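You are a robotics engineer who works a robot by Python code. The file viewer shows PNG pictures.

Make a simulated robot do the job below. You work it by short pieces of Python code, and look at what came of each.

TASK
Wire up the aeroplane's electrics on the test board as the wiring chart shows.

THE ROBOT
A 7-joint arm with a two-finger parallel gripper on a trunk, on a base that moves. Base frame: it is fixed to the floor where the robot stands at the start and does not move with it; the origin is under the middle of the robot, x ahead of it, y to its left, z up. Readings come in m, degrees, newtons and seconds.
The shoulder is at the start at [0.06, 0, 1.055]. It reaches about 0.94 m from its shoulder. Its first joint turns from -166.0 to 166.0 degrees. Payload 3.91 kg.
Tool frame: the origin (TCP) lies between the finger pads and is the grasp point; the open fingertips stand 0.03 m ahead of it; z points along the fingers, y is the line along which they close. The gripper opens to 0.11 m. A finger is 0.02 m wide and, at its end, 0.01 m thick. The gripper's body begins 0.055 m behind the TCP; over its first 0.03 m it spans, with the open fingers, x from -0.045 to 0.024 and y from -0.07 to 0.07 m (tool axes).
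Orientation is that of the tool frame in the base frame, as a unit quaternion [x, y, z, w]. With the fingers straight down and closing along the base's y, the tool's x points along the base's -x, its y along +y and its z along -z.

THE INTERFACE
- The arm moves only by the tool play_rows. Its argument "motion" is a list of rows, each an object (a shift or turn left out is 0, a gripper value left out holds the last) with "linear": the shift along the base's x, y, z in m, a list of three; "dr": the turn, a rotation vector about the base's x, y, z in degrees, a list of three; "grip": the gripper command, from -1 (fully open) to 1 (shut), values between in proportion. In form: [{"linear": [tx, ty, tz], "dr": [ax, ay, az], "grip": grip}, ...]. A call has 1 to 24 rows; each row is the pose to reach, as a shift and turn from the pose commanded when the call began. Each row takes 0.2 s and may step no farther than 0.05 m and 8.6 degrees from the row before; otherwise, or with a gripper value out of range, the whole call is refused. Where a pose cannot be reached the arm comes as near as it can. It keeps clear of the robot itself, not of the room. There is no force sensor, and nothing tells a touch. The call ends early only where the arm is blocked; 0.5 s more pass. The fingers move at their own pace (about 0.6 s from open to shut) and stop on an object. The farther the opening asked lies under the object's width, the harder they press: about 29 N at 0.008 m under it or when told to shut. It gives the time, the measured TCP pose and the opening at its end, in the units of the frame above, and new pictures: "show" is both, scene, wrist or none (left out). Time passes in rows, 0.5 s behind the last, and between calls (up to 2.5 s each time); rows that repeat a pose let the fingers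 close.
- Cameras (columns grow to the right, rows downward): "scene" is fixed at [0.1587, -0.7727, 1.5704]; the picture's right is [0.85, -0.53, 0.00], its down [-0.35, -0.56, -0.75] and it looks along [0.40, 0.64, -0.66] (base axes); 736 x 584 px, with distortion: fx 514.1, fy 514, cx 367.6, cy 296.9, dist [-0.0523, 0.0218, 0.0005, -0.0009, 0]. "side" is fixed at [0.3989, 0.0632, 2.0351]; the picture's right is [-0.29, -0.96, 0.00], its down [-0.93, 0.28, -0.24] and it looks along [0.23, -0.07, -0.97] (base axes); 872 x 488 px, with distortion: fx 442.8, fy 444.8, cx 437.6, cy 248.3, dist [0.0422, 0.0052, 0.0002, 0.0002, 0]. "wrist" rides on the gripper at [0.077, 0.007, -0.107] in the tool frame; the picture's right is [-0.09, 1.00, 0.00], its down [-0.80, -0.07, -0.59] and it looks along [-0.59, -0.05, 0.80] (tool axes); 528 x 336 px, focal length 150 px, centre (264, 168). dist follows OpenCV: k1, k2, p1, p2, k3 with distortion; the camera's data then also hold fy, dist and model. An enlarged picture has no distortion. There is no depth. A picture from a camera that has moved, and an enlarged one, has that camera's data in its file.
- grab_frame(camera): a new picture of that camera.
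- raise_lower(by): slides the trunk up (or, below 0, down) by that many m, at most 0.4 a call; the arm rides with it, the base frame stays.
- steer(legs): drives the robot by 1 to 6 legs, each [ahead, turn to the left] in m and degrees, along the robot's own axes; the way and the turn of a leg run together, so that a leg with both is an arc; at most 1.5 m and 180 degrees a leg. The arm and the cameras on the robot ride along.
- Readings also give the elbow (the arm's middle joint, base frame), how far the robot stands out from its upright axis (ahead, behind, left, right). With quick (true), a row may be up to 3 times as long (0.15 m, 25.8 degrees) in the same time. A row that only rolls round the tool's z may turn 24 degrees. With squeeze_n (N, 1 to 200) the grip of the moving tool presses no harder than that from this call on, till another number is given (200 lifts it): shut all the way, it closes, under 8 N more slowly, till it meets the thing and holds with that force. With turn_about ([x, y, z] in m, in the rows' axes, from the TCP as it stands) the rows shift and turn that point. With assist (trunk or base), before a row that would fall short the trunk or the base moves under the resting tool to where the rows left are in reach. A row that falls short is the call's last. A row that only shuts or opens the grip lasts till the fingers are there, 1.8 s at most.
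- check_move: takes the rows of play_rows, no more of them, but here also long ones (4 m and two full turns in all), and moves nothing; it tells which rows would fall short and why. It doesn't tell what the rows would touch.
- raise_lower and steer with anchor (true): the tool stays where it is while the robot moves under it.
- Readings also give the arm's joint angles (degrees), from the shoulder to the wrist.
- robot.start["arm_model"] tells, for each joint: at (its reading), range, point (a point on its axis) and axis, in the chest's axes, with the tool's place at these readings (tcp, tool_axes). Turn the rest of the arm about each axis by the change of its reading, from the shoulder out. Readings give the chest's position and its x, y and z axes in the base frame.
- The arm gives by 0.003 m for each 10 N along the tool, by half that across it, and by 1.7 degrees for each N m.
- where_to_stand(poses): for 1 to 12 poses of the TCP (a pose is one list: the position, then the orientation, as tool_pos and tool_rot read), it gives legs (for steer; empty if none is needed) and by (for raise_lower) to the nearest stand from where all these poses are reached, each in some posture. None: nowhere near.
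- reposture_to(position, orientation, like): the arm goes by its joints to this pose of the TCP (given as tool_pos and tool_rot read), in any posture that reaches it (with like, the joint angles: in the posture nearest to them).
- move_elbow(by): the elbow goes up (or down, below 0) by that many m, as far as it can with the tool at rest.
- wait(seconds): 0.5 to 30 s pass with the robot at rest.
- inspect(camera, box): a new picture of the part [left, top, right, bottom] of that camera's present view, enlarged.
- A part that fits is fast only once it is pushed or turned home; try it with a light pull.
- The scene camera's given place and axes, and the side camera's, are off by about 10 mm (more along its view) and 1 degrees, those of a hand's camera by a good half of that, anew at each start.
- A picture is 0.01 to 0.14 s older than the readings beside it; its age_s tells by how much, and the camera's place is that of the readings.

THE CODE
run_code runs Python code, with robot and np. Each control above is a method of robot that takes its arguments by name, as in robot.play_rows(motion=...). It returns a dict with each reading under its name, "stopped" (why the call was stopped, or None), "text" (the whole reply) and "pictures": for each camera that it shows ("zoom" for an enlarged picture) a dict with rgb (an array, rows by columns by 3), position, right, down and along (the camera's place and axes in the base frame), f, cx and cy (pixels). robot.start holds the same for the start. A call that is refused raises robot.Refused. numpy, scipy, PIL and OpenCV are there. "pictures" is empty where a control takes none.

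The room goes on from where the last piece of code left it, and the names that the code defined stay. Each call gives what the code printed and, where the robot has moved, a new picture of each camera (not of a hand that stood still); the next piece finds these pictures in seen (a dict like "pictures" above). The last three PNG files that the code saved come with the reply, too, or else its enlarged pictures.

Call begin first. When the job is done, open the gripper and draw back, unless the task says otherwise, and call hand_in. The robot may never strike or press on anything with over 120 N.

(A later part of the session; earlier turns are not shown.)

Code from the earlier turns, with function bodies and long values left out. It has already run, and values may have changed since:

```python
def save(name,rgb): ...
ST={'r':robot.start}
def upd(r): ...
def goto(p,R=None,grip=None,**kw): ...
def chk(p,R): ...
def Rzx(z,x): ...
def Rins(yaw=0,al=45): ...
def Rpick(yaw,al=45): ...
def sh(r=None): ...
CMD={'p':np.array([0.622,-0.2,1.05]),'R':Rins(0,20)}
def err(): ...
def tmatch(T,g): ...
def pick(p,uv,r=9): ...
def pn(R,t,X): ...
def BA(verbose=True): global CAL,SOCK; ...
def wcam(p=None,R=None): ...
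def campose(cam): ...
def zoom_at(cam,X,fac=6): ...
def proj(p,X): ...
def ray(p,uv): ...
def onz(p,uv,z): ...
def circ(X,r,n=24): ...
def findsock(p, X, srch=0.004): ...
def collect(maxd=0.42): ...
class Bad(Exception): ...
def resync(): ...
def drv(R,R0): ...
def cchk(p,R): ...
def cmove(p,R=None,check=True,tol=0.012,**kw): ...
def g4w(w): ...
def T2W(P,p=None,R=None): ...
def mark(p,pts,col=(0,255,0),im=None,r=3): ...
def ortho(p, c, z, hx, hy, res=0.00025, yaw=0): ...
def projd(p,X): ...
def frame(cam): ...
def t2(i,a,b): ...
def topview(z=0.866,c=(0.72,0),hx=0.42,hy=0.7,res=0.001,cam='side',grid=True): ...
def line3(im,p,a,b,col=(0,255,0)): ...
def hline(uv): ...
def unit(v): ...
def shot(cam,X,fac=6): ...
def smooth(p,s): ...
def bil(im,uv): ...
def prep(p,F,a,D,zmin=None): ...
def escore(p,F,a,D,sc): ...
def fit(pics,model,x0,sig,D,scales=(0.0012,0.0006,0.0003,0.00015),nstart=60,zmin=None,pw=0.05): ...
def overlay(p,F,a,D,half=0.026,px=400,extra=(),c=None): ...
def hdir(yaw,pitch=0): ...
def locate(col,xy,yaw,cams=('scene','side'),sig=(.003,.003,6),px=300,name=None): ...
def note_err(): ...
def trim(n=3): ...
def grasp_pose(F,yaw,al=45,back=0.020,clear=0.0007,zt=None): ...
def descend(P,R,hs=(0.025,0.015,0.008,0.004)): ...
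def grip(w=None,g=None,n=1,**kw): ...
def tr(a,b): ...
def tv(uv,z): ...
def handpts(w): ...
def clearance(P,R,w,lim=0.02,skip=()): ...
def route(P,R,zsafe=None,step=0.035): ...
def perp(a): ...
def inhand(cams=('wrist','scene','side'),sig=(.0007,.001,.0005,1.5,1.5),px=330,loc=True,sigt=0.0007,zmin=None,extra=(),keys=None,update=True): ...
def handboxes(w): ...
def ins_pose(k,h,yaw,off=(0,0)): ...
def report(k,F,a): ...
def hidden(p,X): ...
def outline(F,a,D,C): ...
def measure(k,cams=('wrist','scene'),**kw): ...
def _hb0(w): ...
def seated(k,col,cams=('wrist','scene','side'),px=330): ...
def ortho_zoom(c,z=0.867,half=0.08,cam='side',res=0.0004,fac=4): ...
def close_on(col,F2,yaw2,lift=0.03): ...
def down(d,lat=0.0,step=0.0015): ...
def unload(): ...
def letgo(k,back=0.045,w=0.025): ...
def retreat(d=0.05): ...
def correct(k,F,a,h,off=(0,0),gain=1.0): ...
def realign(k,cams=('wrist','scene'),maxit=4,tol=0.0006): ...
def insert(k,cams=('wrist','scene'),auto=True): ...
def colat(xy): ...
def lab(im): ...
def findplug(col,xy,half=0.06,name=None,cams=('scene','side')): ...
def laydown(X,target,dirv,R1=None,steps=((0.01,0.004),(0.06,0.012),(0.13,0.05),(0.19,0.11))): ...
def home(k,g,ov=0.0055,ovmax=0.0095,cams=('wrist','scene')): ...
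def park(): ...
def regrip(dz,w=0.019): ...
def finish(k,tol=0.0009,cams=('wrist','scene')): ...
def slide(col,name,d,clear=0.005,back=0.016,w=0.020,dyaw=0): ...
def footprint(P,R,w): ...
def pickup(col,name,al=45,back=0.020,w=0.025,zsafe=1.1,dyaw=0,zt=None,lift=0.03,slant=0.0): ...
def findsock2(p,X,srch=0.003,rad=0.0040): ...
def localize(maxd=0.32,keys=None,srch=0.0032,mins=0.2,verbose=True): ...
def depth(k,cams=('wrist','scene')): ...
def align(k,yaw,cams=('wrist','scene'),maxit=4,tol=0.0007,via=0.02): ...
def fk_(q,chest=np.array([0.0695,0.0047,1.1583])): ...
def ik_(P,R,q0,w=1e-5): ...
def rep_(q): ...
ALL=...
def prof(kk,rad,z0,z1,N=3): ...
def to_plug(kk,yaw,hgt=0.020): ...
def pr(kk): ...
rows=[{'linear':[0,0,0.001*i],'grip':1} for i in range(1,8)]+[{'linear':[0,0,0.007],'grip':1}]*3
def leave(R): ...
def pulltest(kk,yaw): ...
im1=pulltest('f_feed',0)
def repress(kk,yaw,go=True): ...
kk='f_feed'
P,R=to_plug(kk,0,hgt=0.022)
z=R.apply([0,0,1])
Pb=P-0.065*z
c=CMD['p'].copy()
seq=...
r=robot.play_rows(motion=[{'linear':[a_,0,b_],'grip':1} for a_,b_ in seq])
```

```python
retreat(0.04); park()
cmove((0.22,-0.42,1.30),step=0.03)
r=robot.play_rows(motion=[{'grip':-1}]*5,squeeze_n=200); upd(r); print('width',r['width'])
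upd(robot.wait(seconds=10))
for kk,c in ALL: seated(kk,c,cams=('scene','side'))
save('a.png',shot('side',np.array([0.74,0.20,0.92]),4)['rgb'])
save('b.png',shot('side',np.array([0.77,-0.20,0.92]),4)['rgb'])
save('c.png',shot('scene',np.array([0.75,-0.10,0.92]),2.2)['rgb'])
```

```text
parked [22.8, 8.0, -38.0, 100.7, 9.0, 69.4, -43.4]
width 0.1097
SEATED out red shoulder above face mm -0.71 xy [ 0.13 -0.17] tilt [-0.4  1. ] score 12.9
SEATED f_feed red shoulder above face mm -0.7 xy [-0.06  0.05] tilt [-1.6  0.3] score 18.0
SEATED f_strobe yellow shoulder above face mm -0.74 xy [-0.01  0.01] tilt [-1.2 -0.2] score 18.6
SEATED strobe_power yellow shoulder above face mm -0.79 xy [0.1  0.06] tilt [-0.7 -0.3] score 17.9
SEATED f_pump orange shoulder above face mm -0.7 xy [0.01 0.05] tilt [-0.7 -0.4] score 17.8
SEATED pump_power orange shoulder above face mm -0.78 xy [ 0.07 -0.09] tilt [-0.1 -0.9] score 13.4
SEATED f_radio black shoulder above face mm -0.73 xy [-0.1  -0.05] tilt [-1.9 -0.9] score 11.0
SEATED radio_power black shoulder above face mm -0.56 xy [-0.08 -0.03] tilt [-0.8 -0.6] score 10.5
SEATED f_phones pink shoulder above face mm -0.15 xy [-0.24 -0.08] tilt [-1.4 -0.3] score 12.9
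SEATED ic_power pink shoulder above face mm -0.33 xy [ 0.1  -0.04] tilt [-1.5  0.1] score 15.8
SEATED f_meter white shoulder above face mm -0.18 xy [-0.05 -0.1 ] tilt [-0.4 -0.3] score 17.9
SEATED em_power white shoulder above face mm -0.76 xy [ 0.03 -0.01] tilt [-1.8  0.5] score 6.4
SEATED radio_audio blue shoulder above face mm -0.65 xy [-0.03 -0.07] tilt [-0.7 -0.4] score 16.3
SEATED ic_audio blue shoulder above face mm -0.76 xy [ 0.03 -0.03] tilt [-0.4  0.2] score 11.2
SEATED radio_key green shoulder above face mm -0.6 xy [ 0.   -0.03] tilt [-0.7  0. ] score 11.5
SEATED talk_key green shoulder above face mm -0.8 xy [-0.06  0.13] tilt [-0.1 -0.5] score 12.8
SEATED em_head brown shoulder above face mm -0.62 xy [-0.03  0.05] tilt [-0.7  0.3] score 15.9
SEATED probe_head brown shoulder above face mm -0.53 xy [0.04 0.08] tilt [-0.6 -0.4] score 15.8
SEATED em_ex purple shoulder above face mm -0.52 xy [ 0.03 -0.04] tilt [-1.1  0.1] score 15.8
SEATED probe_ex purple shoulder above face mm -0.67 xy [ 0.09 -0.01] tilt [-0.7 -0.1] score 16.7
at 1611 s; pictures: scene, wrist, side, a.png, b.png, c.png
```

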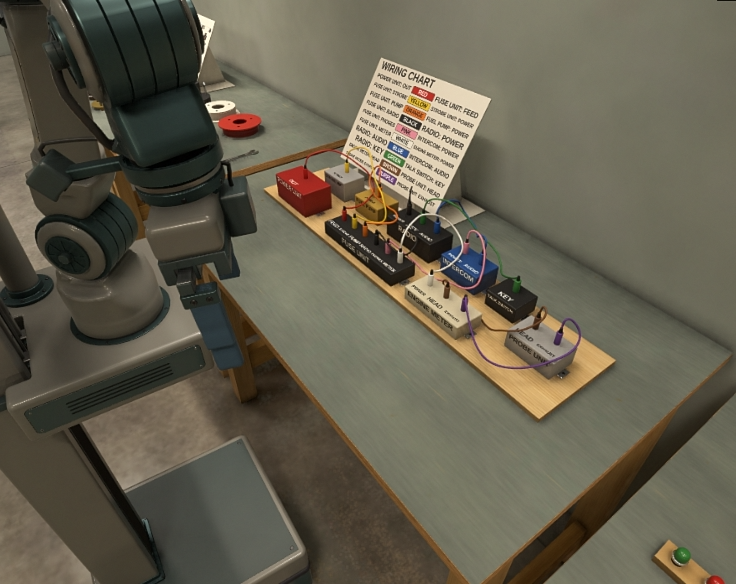

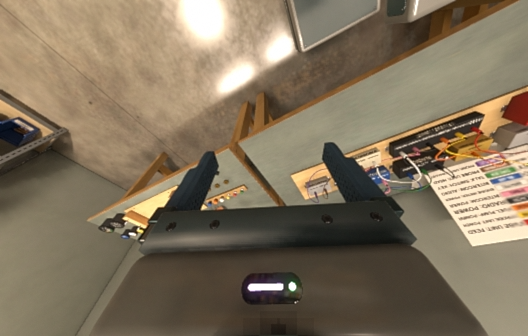

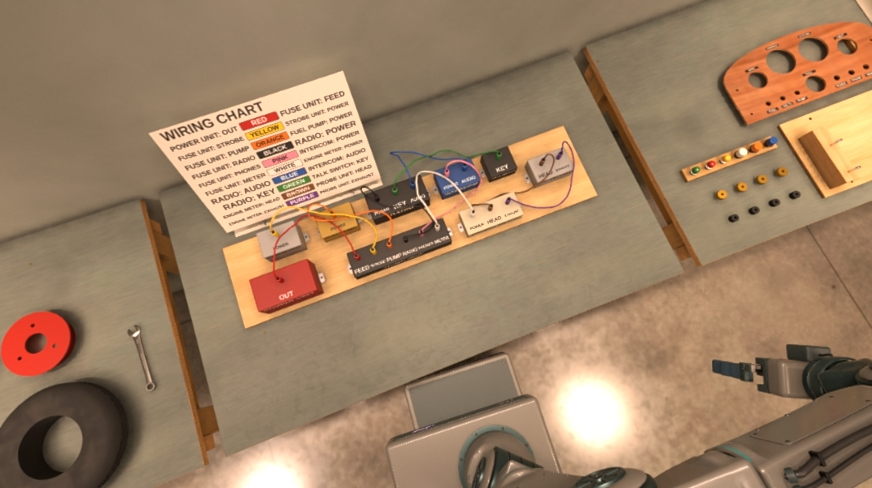

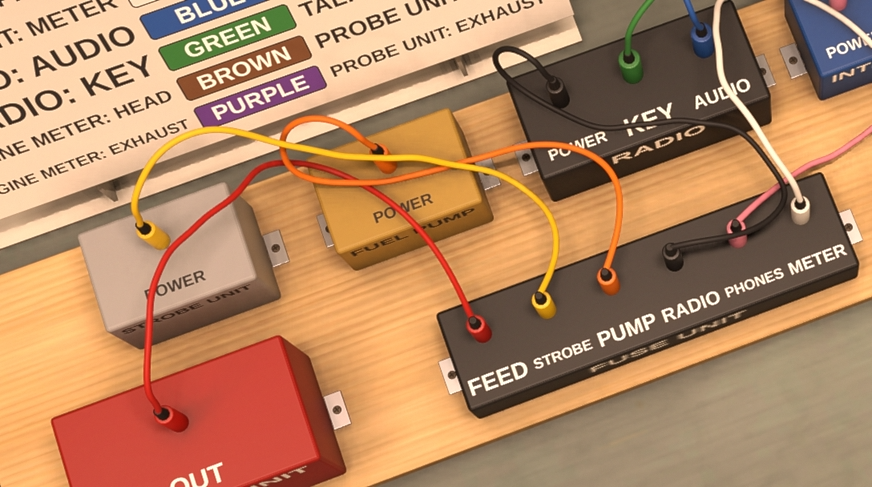

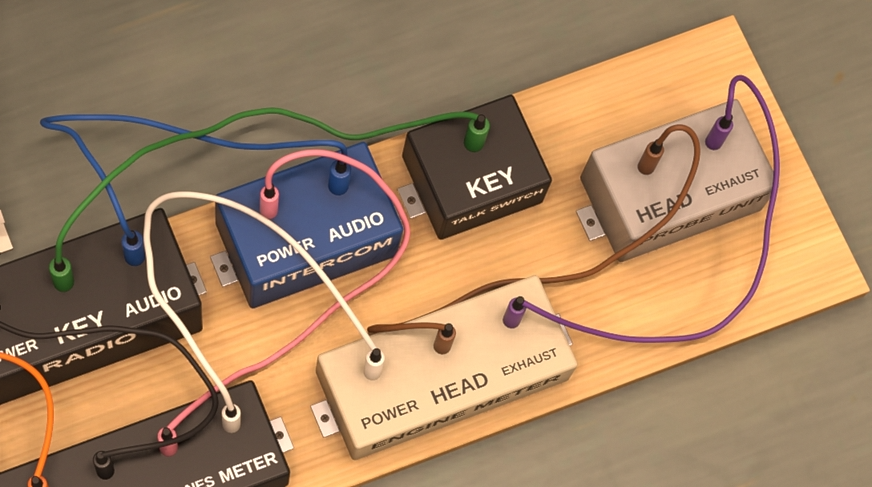

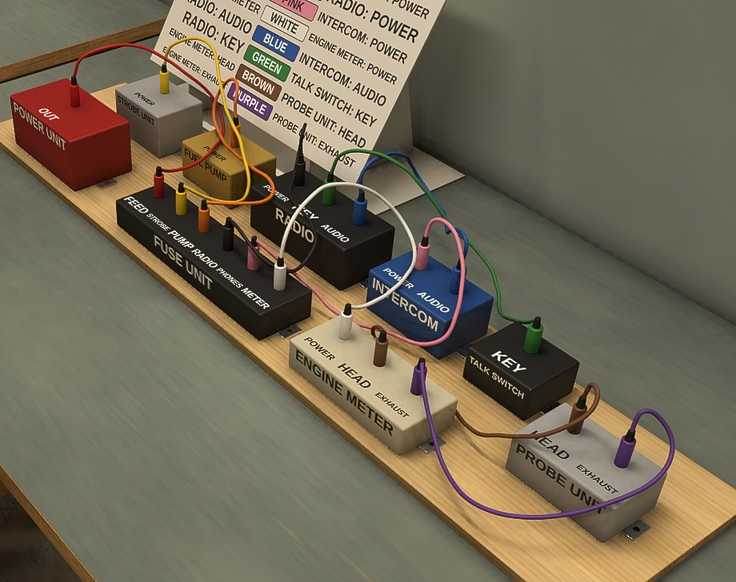

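Request:
hand_in()

```text
Handed in.
```

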